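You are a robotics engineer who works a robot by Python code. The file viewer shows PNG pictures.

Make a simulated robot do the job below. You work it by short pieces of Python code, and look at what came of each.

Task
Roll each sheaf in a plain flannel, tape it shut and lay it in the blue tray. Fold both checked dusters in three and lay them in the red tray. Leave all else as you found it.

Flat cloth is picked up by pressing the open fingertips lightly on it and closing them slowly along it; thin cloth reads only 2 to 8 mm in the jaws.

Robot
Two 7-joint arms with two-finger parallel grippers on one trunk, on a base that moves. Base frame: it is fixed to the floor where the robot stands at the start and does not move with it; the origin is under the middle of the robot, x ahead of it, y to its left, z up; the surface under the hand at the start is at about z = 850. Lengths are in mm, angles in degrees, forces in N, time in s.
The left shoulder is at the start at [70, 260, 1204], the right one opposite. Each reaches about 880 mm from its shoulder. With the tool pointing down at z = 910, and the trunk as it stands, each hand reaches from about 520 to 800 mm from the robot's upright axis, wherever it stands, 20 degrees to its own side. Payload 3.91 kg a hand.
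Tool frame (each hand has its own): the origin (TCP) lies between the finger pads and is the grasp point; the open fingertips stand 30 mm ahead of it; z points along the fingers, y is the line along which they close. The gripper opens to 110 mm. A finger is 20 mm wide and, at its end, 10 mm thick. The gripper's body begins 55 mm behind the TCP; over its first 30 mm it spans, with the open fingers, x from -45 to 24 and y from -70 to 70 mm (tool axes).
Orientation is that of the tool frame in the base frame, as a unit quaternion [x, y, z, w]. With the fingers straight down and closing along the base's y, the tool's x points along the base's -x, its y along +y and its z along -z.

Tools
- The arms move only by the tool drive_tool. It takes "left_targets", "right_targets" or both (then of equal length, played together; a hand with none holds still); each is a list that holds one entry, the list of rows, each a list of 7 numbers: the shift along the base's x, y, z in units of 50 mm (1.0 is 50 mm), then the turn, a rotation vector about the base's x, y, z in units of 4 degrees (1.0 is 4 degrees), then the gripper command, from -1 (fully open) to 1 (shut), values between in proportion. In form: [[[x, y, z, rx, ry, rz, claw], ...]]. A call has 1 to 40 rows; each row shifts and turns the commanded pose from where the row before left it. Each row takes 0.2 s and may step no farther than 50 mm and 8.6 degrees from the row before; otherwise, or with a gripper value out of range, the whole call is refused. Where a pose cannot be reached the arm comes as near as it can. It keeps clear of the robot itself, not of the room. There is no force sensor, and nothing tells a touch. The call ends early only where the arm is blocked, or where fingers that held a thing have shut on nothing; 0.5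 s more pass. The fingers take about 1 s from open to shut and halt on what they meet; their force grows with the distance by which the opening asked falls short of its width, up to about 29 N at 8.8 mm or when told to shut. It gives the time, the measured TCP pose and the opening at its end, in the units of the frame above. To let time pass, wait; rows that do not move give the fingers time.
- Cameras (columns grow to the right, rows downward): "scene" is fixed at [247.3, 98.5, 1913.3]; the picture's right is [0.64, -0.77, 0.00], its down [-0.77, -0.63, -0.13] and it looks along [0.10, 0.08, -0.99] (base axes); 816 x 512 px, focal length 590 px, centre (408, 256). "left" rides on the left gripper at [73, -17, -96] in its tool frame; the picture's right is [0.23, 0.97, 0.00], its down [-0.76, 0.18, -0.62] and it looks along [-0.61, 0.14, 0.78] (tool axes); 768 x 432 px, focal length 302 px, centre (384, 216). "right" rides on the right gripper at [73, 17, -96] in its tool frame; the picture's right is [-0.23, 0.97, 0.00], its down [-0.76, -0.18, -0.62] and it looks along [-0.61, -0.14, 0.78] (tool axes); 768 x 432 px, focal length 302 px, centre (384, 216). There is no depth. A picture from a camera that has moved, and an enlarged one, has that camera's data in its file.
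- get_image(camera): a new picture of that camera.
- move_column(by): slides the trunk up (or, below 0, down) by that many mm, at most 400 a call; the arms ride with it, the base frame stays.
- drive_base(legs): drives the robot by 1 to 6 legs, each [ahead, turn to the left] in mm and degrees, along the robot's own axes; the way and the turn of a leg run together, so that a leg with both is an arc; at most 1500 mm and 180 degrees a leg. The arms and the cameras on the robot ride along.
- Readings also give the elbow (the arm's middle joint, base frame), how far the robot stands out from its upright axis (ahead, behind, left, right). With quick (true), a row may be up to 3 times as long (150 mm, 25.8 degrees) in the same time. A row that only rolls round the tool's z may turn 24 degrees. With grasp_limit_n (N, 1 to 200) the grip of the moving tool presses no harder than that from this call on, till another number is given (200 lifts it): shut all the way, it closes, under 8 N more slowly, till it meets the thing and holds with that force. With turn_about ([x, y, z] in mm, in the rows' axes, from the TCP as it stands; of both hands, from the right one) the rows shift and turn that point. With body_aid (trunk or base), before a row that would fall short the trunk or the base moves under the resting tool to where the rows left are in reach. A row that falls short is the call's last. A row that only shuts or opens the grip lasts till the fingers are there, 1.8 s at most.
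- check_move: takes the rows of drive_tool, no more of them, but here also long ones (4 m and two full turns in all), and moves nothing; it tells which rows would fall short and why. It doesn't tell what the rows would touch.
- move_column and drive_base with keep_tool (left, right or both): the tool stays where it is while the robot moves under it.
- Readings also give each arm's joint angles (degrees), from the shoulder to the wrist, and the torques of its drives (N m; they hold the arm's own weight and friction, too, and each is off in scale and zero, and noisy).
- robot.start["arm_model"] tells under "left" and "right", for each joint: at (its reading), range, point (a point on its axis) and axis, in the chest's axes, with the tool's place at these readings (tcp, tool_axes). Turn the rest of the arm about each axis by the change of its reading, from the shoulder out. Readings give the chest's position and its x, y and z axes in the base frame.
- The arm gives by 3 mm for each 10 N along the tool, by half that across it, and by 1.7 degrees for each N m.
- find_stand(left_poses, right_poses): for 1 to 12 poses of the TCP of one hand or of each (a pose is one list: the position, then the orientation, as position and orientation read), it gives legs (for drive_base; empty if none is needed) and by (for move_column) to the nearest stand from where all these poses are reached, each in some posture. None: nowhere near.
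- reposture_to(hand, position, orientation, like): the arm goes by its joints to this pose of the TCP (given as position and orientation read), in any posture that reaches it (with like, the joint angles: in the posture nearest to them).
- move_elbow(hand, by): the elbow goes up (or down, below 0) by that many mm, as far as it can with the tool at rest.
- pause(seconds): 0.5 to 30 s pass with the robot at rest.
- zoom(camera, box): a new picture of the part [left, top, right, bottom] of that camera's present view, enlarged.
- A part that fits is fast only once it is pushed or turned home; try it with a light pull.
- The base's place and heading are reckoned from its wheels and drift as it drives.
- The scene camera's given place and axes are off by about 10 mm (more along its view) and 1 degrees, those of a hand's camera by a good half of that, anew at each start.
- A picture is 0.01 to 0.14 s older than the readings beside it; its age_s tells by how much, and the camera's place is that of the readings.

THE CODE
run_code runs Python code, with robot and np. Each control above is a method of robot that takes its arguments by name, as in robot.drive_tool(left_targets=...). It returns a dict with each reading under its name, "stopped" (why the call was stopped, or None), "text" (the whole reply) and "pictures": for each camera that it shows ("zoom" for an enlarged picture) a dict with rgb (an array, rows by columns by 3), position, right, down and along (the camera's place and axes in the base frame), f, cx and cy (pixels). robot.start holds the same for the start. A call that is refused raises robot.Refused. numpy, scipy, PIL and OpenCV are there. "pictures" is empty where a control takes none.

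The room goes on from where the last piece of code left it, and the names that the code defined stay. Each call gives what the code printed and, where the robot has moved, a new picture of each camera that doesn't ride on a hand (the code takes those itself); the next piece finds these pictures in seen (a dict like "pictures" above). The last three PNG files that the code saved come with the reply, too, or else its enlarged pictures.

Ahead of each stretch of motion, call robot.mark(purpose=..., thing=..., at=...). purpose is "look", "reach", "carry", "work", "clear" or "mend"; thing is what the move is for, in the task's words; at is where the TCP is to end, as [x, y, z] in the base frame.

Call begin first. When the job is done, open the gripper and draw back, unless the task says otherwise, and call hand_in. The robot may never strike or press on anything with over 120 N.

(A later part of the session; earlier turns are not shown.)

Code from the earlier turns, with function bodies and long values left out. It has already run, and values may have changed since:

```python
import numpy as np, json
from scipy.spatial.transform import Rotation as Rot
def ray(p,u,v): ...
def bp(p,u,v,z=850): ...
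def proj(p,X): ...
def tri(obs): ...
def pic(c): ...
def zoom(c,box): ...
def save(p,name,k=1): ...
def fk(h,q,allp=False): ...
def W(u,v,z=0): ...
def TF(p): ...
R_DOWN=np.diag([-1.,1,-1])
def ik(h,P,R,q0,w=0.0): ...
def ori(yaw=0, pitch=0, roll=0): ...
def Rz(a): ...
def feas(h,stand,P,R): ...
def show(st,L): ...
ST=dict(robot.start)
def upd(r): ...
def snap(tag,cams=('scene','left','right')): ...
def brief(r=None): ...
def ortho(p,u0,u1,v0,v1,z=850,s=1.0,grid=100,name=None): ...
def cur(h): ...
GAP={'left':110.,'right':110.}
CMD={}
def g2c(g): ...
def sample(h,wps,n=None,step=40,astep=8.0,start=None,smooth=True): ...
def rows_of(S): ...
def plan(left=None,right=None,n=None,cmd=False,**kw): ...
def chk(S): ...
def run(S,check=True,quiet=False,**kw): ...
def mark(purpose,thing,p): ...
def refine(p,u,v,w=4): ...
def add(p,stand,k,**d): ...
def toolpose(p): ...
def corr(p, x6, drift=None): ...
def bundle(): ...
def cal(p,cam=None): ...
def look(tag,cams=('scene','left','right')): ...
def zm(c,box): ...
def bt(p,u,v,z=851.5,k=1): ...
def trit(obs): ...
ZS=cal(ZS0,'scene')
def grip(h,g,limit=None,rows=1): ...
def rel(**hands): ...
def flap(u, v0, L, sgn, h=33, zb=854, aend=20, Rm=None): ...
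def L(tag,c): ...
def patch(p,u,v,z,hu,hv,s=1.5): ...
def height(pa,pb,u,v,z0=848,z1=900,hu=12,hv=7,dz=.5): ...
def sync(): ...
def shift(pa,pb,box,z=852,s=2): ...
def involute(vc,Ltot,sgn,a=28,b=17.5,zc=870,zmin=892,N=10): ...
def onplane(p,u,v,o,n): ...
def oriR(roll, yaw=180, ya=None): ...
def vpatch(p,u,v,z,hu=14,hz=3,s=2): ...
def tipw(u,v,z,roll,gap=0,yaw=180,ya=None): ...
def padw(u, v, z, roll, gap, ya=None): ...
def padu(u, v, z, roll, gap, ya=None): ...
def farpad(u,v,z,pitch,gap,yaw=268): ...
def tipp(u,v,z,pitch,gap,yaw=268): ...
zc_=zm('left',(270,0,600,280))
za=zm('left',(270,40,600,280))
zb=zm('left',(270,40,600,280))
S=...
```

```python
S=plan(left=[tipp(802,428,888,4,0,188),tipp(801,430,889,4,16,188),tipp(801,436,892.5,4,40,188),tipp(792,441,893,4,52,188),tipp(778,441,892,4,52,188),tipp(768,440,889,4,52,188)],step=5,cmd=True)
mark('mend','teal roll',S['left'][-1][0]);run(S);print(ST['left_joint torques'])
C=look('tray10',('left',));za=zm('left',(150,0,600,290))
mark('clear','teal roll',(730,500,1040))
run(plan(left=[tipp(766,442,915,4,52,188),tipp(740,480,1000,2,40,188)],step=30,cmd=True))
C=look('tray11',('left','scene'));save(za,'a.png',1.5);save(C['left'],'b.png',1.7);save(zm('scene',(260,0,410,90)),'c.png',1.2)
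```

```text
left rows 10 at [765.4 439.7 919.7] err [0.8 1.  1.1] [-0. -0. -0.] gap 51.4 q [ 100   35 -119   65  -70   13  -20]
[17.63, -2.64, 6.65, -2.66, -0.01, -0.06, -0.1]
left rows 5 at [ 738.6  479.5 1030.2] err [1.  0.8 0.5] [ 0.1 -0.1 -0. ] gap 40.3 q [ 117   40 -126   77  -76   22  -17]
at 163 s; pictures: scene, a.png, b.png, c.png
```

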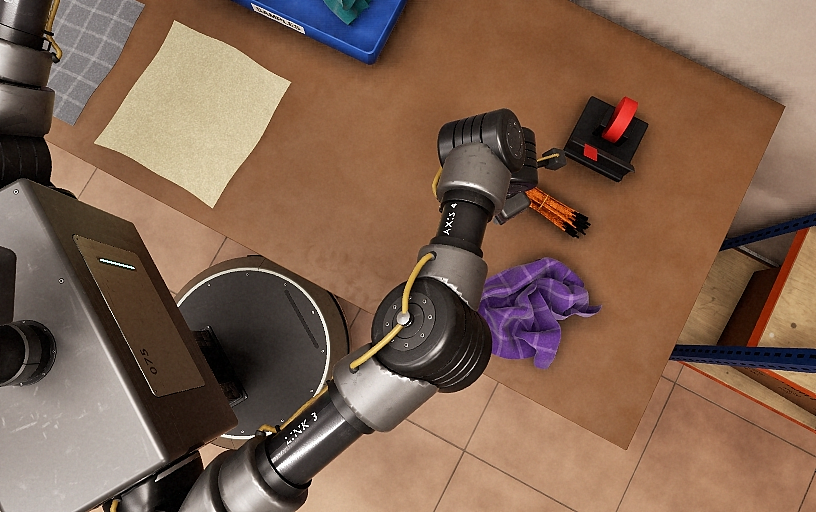

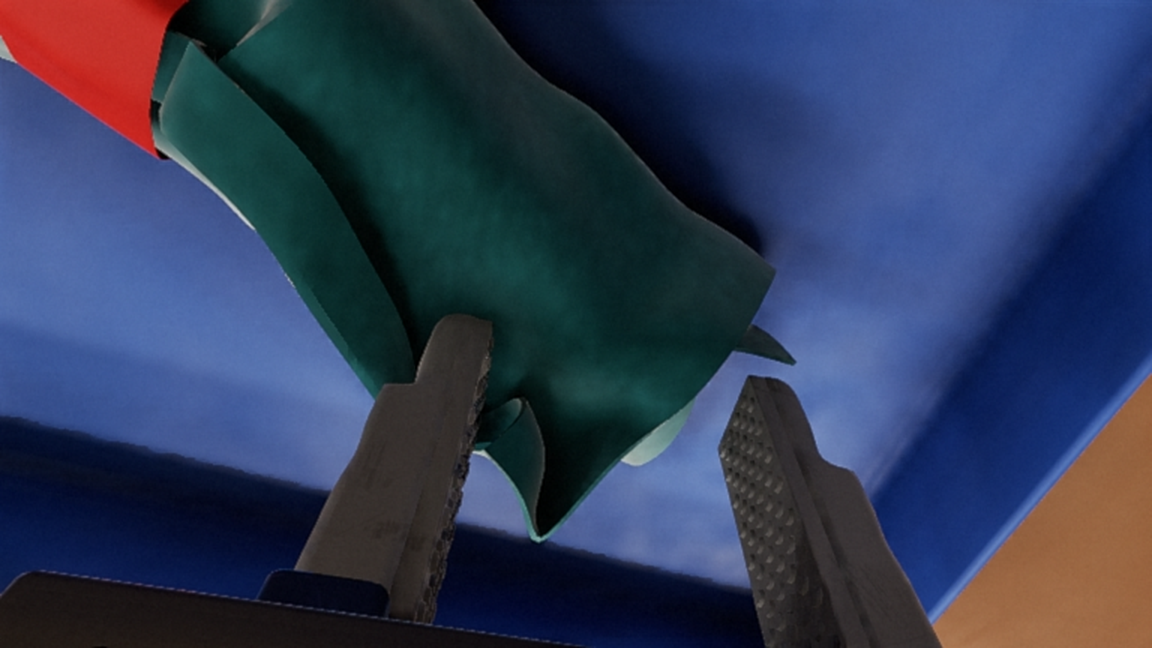

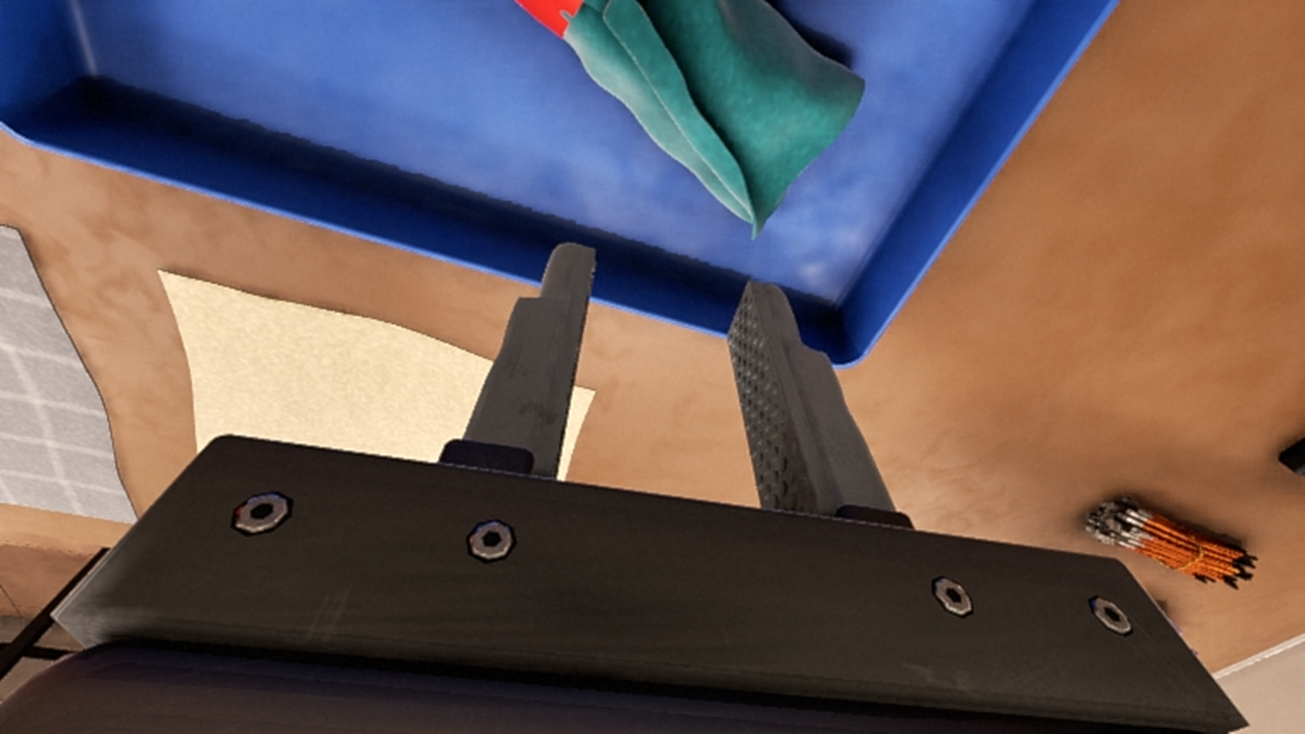

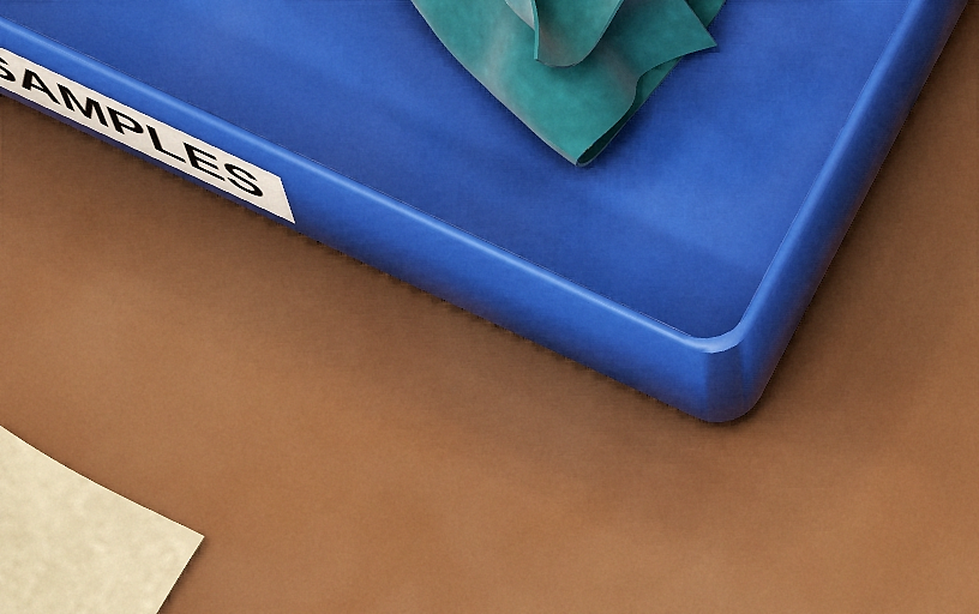

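```python
bx=TF(np.r_[ST['robot x, y, heading'][:2],0]);print(bx,ST['robot x, y, heading'][2]-11.5,ST['chest position'])
A2=[('orange','right',(595,-67,887),ori(86)),('place','right',(440,580,889),ori(180)),
('pinchA far','right',(525,702,880),ori(180)),('pinchA near','left',(360,705,880),ori(180)),
('pinchB far','right',(525,478,880),ori(180)),('pinchB near','left',(360,484,880),ori(180)),
('tape','right',(657,-91,986),ori(90,37)),('tapeon','right',(440,625,945),ori(180)),('tapeon2','right',(440,560,915),ori(180,0,40)),
('press','left',(440,630,905),ori(180,0,-45)),('grasp','left',(440,580,886),ori(180))]
show((bx[0],bx[1],23,1204),A2)
```

```text
[  8.85 414.15   0.  ] -31.3 [-72.6, 407.4, 1204.9]
stand (np.float64(8.845934396970259), np.float64(414.1505999568811), 23, 1204)
  orange           r  33 [-33 110  -7  91 -48  16  39] [ 401  -90 1293]
  place            r  15 [  97    1 -111   98  -69    4   30] [ 513  372 1238]
  pinchA far       r   1 [  91  -22 -117   38  -73   22   -5] [ 425  487 1193]
  pinchA near      l  14 [  96   18 -112  116  -70   -3  -17] [ 276  907 1230]
  pinchB far       r  14 [  95   19 -111  102  -70    1   15] [ 550  259 1226]
  pinchB near      l   8 [  96  -15 -109  104  -69    0    6] [ 350  703 1230]
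  tape             r  36 [ 68 103 -76 102 -48 -11  20] [ 276 -163 1232]
  tapeon           r  16 [ 104   -5 -110   91  -68   14   29] [ 486  403 1286]
  tapeon2          r  21 [ 73  31 -86 123 -53 -27  10] [ 541  174 1108]
  press            l  30 [ 77  26 -89  94 -54  21 -43] [ 234  943 1126]
  grasp            l  15 [  96   -4 -110   93  -69    5  -16] [ 338  776 1234]
at 163 s; pictures: none, as the robot has not moved
```

```python
mark('reach','orange sheaf',(595,-67,960))
r=upd(robot.drive_base(legs=[[0,28]],keep_tool='right'));brief();sync()
S=plan(right=[((565,-35,990),ori(110),66),((595,-67,945),ori(86.3),66)],step=30,cmd=True)
run(S)
A=look('orange0')
save(np.hstack([ortho(p,520,670,-190,50,z=868,s=3,grid=10) for p in(ZS,A['right'])]),'a.png')
```

```text
t 168.4 stopped None base [-69.3, 411.0, 8.1] chest 1203.3
  left uvz [ 625.9  809.4 1030.8] gap 40.3 q [ 117   40 -125   77  -77   22  -18]
  right uvz [ 517.5   27.1 1000.6] gap 66.2 q [ 116   42 -121  100  -74   16   -9]
right rows 8 at [594.8 -67.  944.8] err [-0.2 -0.  -0.2] [-0.2 -0.1  0.1] gap 66.2 q [ 102   38 -120   63  -75   18   25]
at 171 s; pictures: scene, a.png
```

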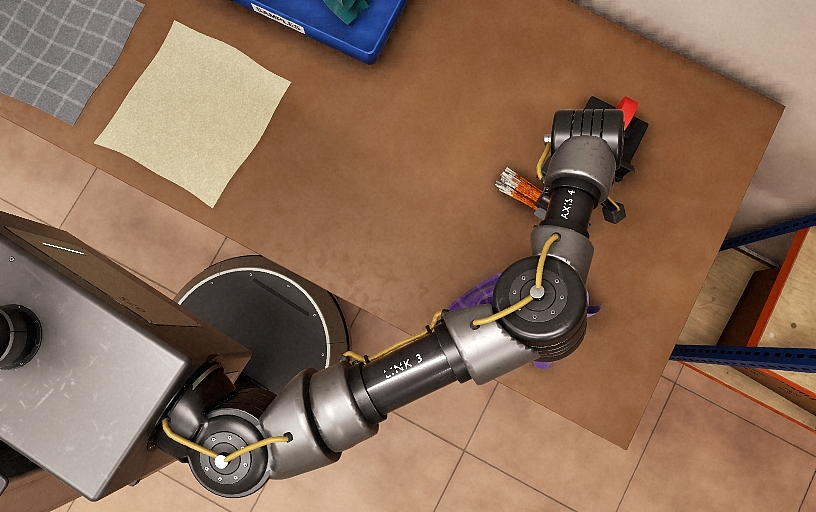

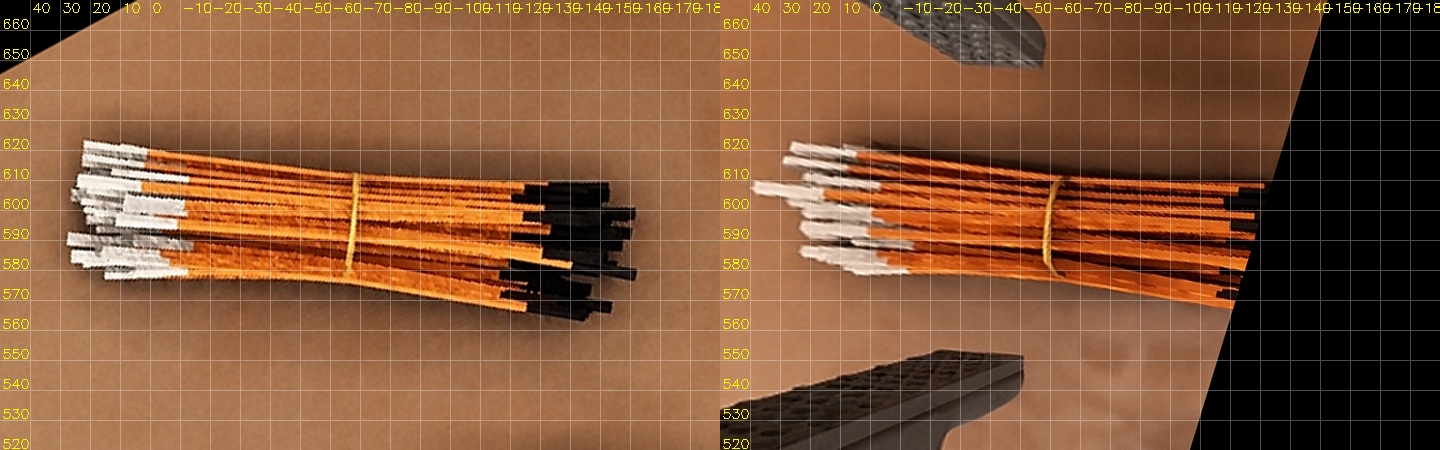

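```python
mark('reach','orange sheaf',(594.5,-64,886.5))
run(plan(right=[((594.5,-64,886.5),ori(85.5),64)],step=22,cmd=True))
grip('right',0,10)
mark('carry','orange sheaf',(441,578,889))
run(plan(right=[((592,-60,925),ori(85.5)),((565,-10,965),ori(100))],step=28,cmd=True))
r=upd(robot.drive_base(legs=[[0,28.5]]));brief();sync()
A=look('orange1')
save(A['left'],'a.png',1.5);save(A['right'],'b.png',1.2)
```

```text
right rows 3 at [593.9 -64.2 885.8] err [-0.6 -0.2 -0.7] [0.  0.  0.1] gap 63.4 q [  97   37 -121   62  -68   17   28]
gap [47.8] None
right rows 4 at [564.5 -10.5 965.6] err [-0.5 -0.5  0.6] [-0.2 -0.2 -0.4] gap 47.8 q [ 108   40 -120   83  -73   16   28]
t 177.3 stopped None base [-76.2, 409.5, 36.4] chest 1202.9
  left uvz [ 363.9 1055.  1030.2] gap 40.3 q [ 117   40 -125   77  -77   22  -18]
  right uvz [699.9 304.9 965. ] gap 47.8 q [ 108   40 -120   82  -73   16   27]
at 177 s; pictures: scene, a.png, b.png
```

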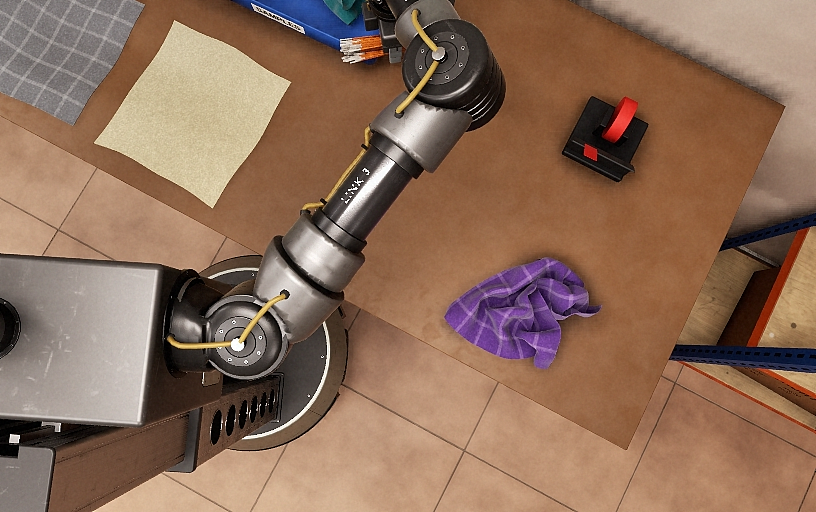

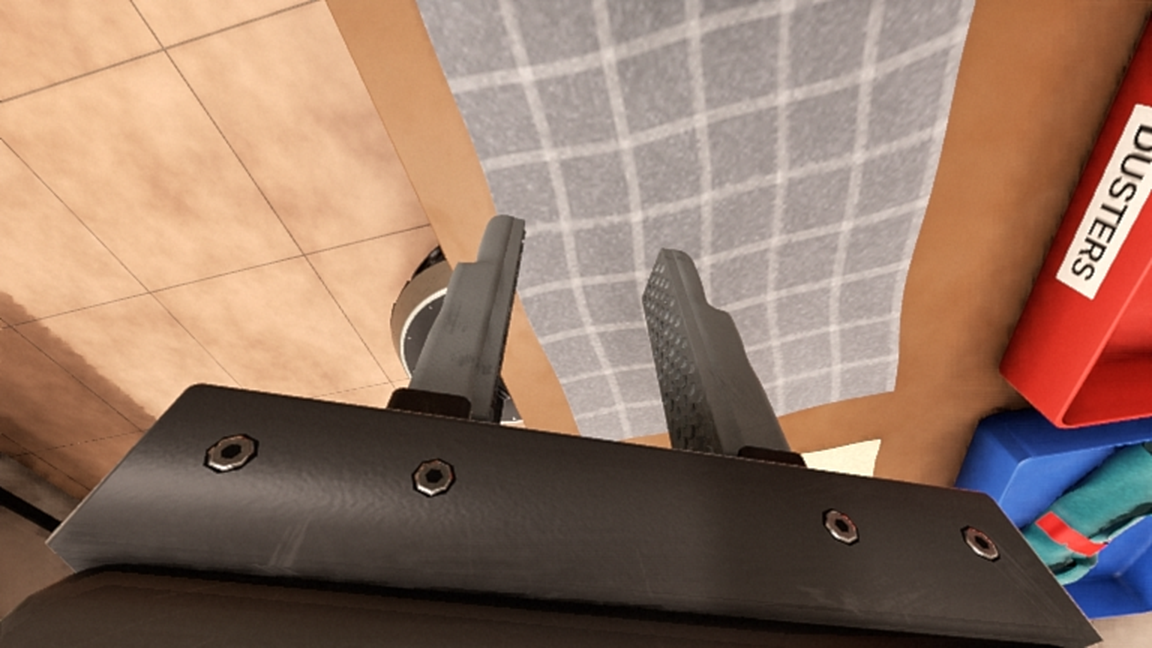

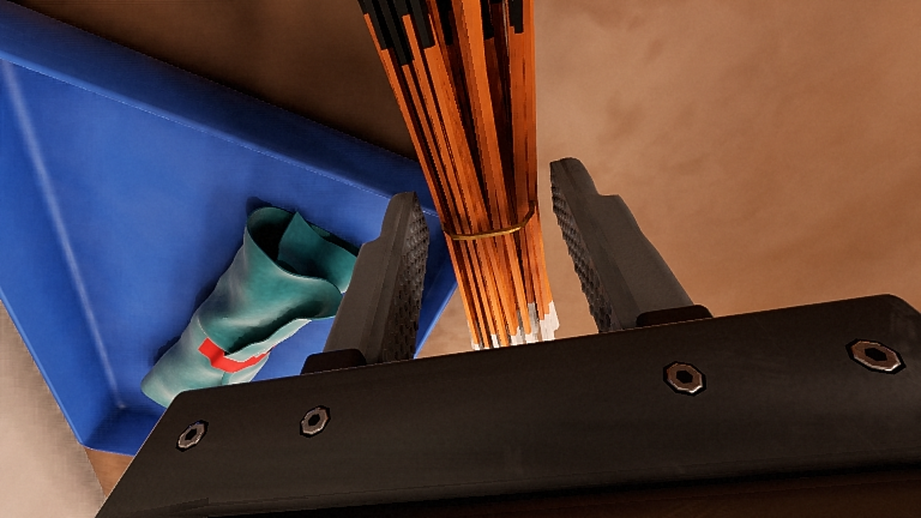

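```python
brief()
P=look('c2_0')
save(P['scene'],'s.png',1.6);save(P['left'],'l.png',1.5);save(P['right'],'r.png',1.5)
```

```text
t 177.3 stopped None base [-76.2, 409.5, 36.4] chest 1202.9
  left uvz [ 363.9 1055.  1030.2] gap 40.3 q [ 117   40 -125   77  -77   22  -18]
  right uvz [699.9 304.9 965. ] gap 47.8 q [ 108   40 -120   82  -73   16   27]
at 177 s; pictures: s.png, l.png, r.png
```

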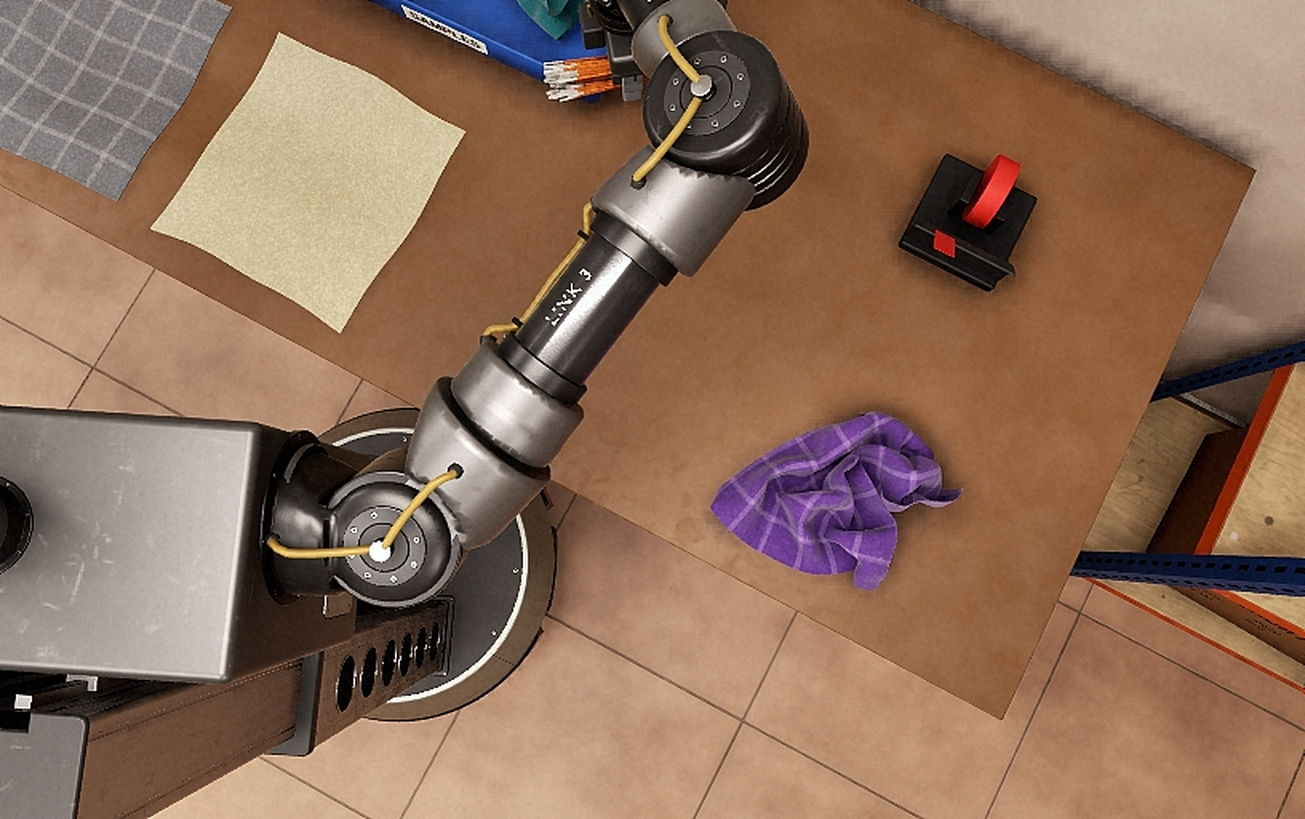

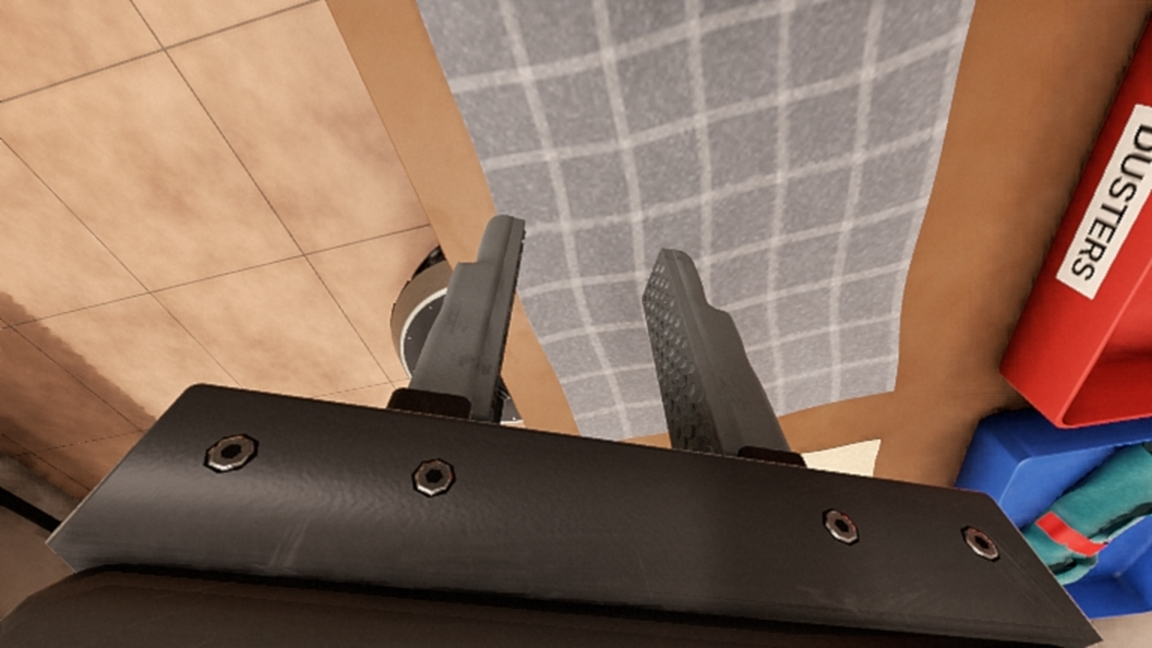

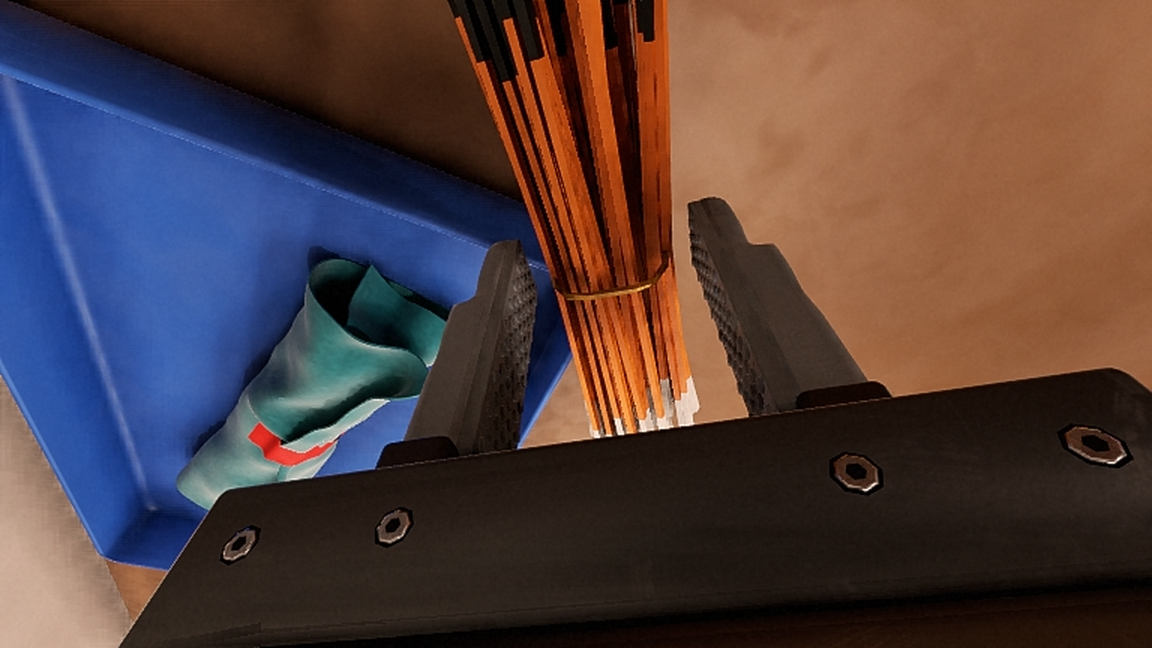

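```python
R180=ori(180)
st=(7,416,24.9,1203)
show(st,[('put','right',(441,578,889),R180),('farA','right',(525,702,879),R180),('nearA','left',(360,708,880),R180),('farB','right',(525,478,879),R180),('nearB','left',(360,482,880),R180),('wait','left',(360,790,950),R180)])
print(CMD['right'][0],GAP, Rot.from_matrix(CMD['right'][1]@R_DOWN.T).as_rotvec(degrees=True))
S=plan(right=[((575,455,962),ori(160),0),((455,566,930),R180,0),((441,578,900),R180,0)],left=[((360,900,1000),ori(205),36),((360,800,960),R180,30)],cmd=True)
print(len(S['right']),chk(S))
im=ortho(P['scene'],250,650,400,800,z=852,s=2,grid=50,name='o.png')
```

```text
stand (7, 416, 24.9, 1203)
  put              r  15 [  97    4 -111  101  -69    3   32] [ 521  373 1239]
  farA             r   6 [  91  -17 -114   44  -74   18   -2] [ 444  482 1196]
  nearA            l  15 [  96   16 -112  113  -69   -2  -19] [ 266  906 1230]
  farB             r  14 [  95   22 -111  104  -70    0   16] [ 556  259 1225]
  nearB            l   6 [  96  -17 -108  102  -70    1    4] [ 339  701 1228]
  wait             l  13 [ 106   27 -112  114  -71    7  -30] [ 208  956 1289]
[699.93 304.88 965.  ] {'left': 40.0, 'right': 0.0} [ -0.17  -0.27 128.51]
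11 every row is in reach
at 177 s; pictures: scene, o.png
```

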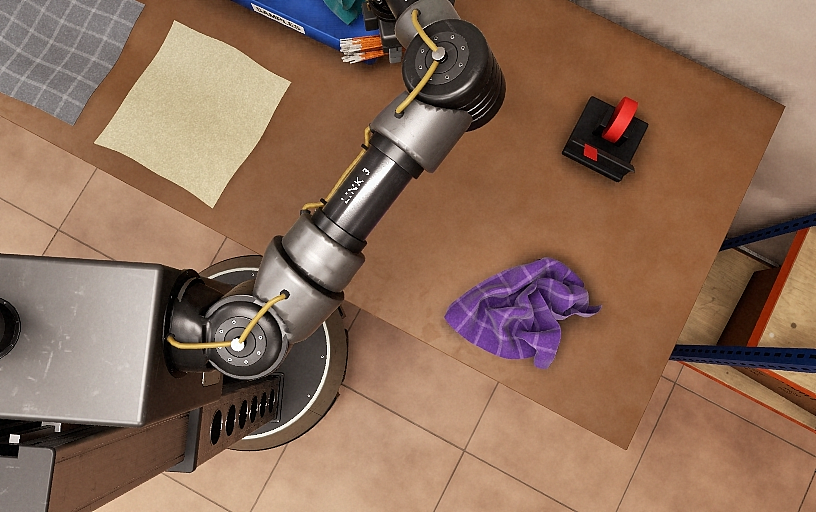

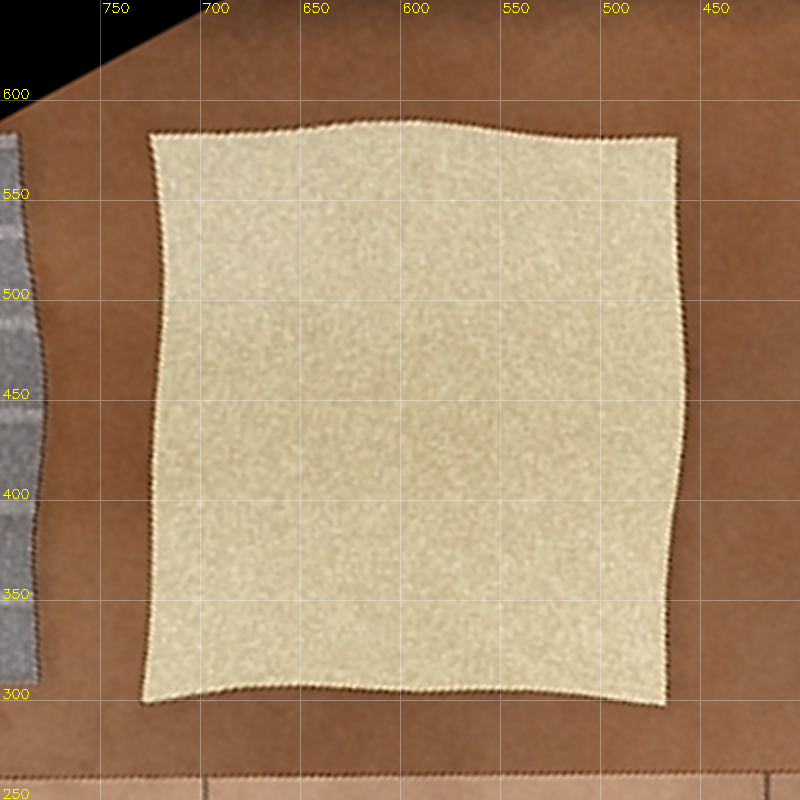

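```python
mark('carry','orange sheaf onto the cream flannel',(441,578,889))
r=run(S)
P=look('c2_1')
save(P['left'],'l.png',1.5);save(P['right'],'r.png',1.5)
im=ortho(P['right'],330,650,400,800,z=852,s=2,grid=50,name='o.png')
```

```text
left rows 10 at [360.1 799.7 960.6] err [ 0.1 -0.3  0.6] [-0.1 -0.2  0.2] gap 31.2 q [ 110   28 -117  115  -67    9  -30]
right rows 10 at [441.6 577.  900. ] err [ 0.6 -1.   0. ] [-0.  -0.1 -0.2] gap 47.8 q [ 100    3 -112  102  -67    5   33]
at 180 s; pictures: scene, l.png, r.png, o.png
```

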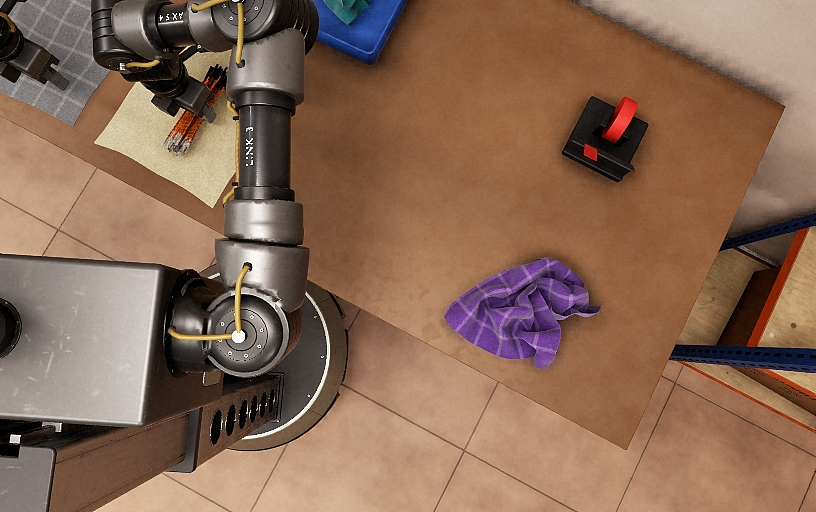

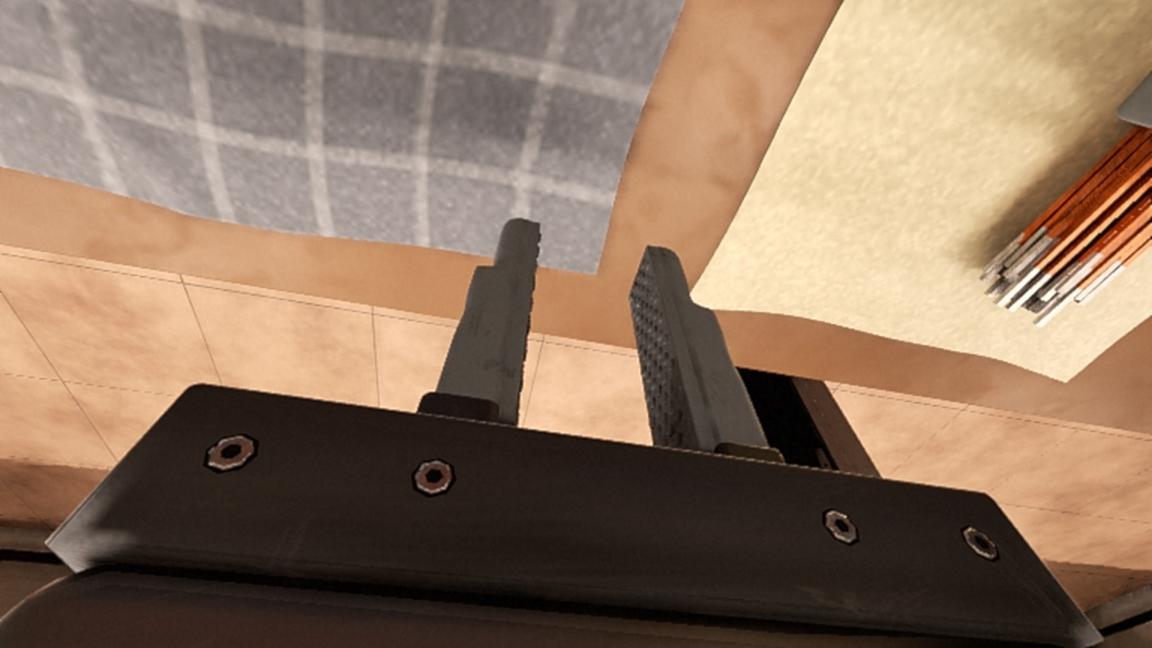

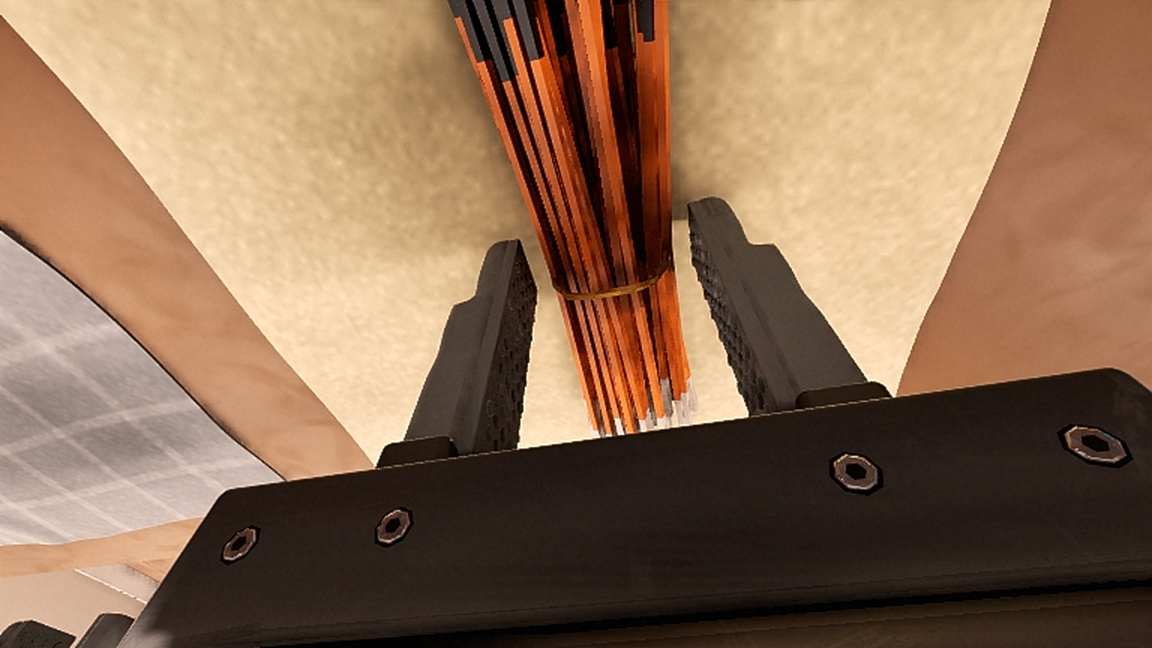

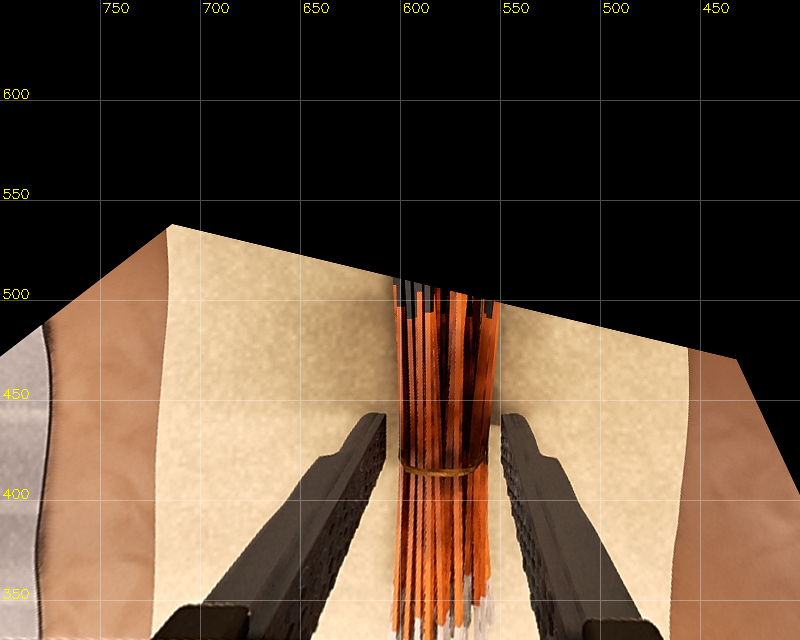

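```python
Z=zm('scene',(90,20,300,215))
a=ortho(Z,270,620,430,760,z=882,s=2.5,grid=50,name='o.png')
b=ortho(P['left'],250,480,500,850,z=852,s=2.5,grid=50,name='o2.png')
```

```text
at 180 s; pictures: o.png, o2.png
```

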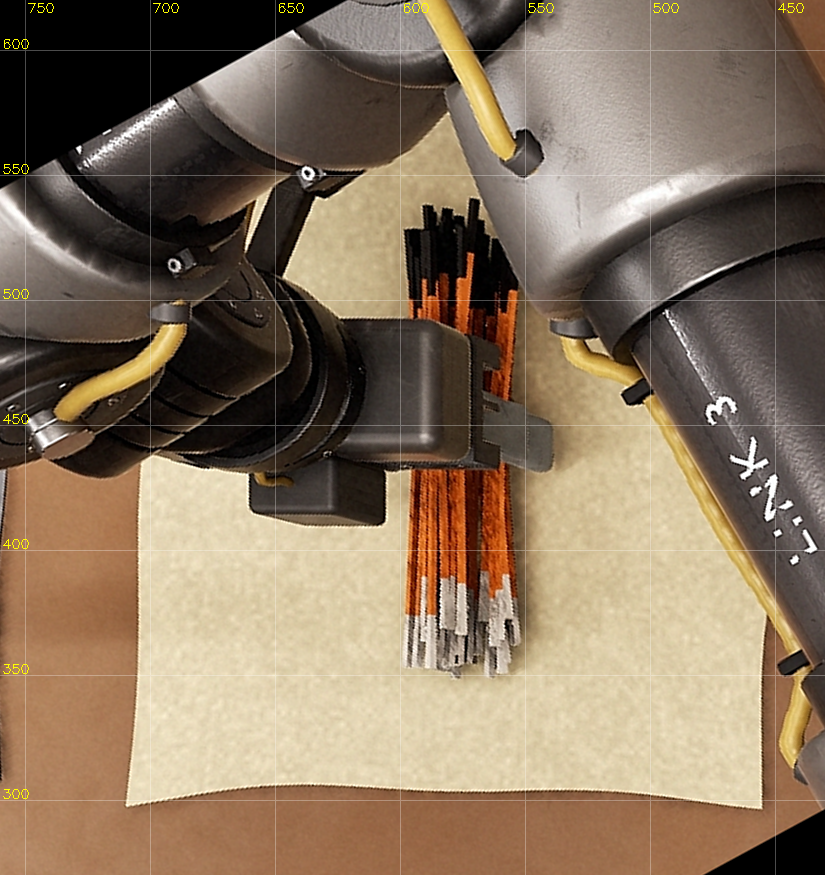

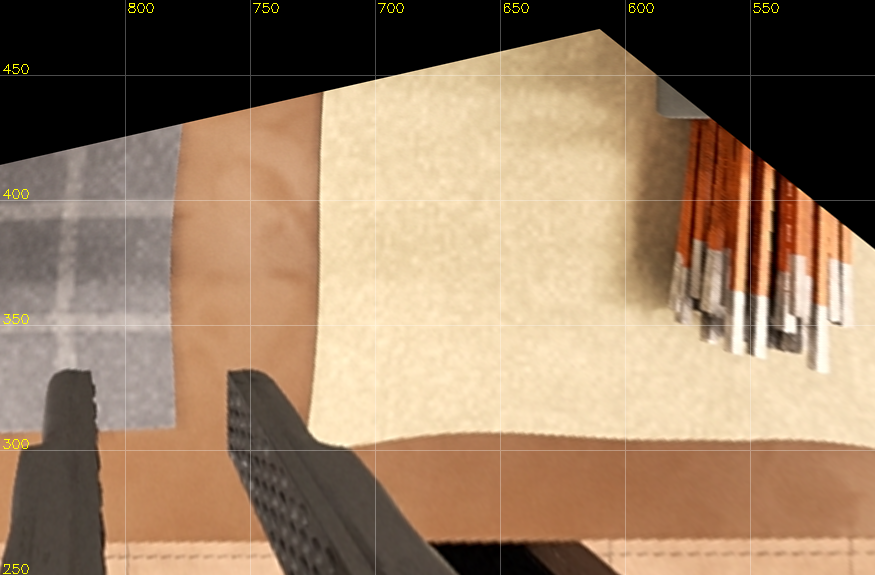

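```python
S=plan(right=[((441,578,889),R180,0)],n=2,cmd=True);run(S)
mark('clear','orange sheaf',(441,578,930))
grip('right',66,200)
mark('reach','cream flannel, left edge',(525,696.5,879))
S=plan(right=[((443,580,928),R180,66),((490,640,935),R180,48),((525,696.5,897),R180,30)],left=[((360,790,955),R180,30),((360,760,935),R180,30),((360,703,897),R180,30)],cmd=True,step=35)
print(chk(S));r=run(S)
P=look('c2_2')
save(P['left'],'l.png',1.5);save(P['right'],'r.png',1.5)
a=ortho(P['right'],440,600,540,780,z=852,s=3,grid=20);b=ortho(P['left'],280,440,540,780,z=852,s=3,grid=20)
save(np.vstack([a,b]),'o.png')
```

```text
right rows 2 at [441.1 577.7 888.8] err [ 0.1 -0.3 -0.2] [-0.1 -0.1 -0.2] gap 47.8 q [  98    3 -112  101  -67    4   33]
gap [65.8] None
every row is in reach
left rows 6 at [360.2 702.4 897.6] err [ 0.2 -0.6  0.6] [-0.1 -0.2  0.2] gap 31.2 q [ 102   14 -116  116  -64    0  -16]
right rows 6 at [525.2 696.  897.2] err [ 0.2 -0.5  0.2] [-0.3  0.4 -0.2] gap 29.8 q [  97  -16 -122   52  -67   26    6]
at 184 s; pictures: scene, l.png, r.png, o.png
```

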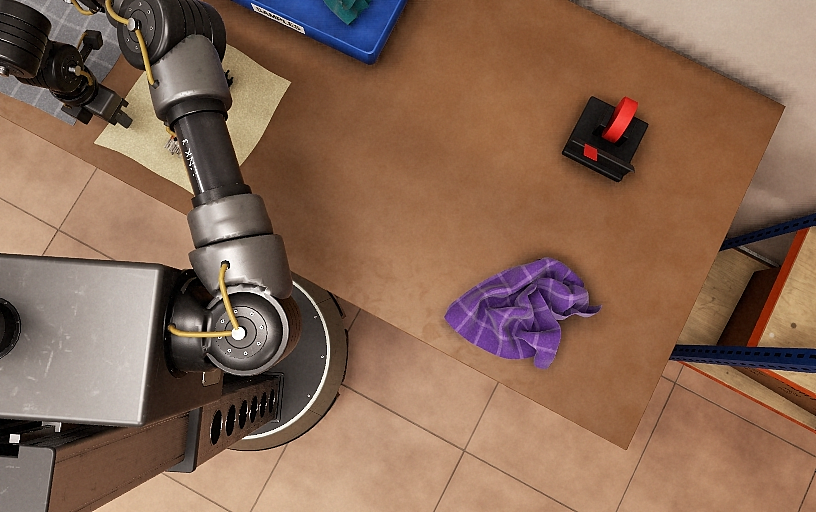

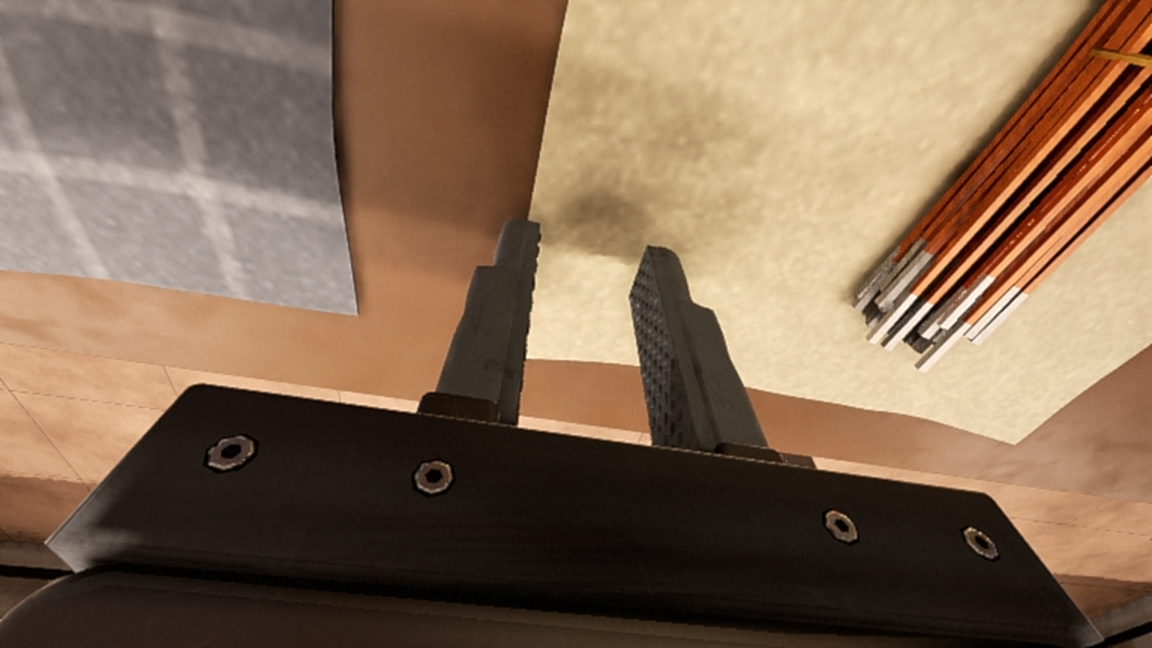

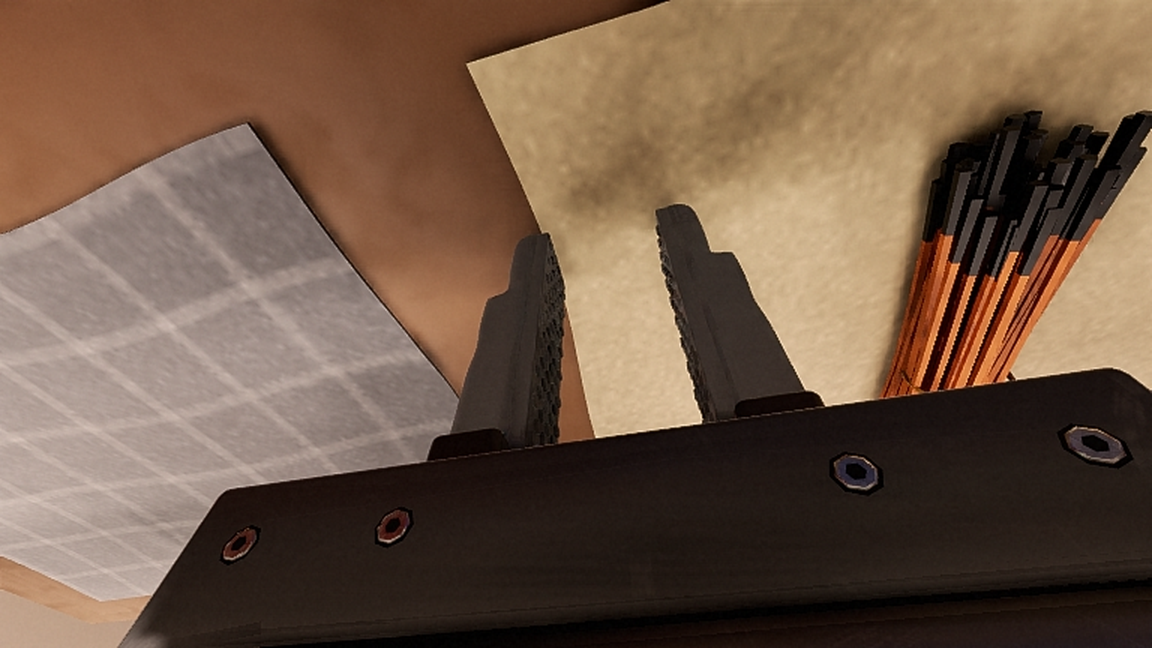

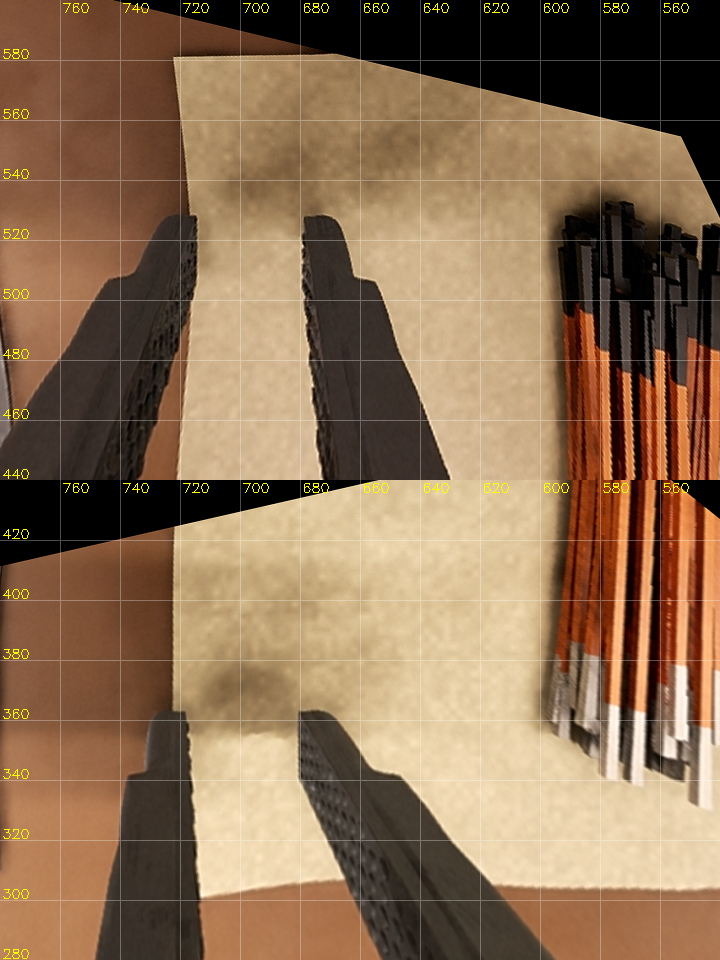

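```python
S=plan(right=[((525,697,878.5),R180,30)],left=[((360,702,880.3),R180,30)],n=3,cmd=True);run(S)
rows=[(0,-2.5,0,g) for g in(25,20,15,10,5,0)]
r=rel(left=rows,right=rows)
P=look('c2_3',('left','right'))
save(P['left'],'l.png',1.5);save(P['right'],'r.png',1.5)
```

```text
left rows 3 at [360.5 700.5 882.4] err [ 0.5 -1.5  2.1] [ 0.1  0.1 -0. ] gap 30.2 q [ 100   14 -117  114  -64   -1  -17]
right rows 3 at [525.6 696.4 880.7] err [ 0.6 -0.6  2.2] [-0.1  0.2 -0.2] gap 29.5 q [  95  -17 -122   51  -66   25    6]
left [360.5 687.5 882.4] gap 0.0 tq [13.54, -2.03, 6.11, 0.14, 0.23, 0.0, -0.05]
right [524.4 682.7 880.9] gap 8.2 tq [21.55, 2.06, 3.63, -2.76, -0.34, -0.24, -0.09]
at 187 s; pictures: scene, l.png, r.png
```

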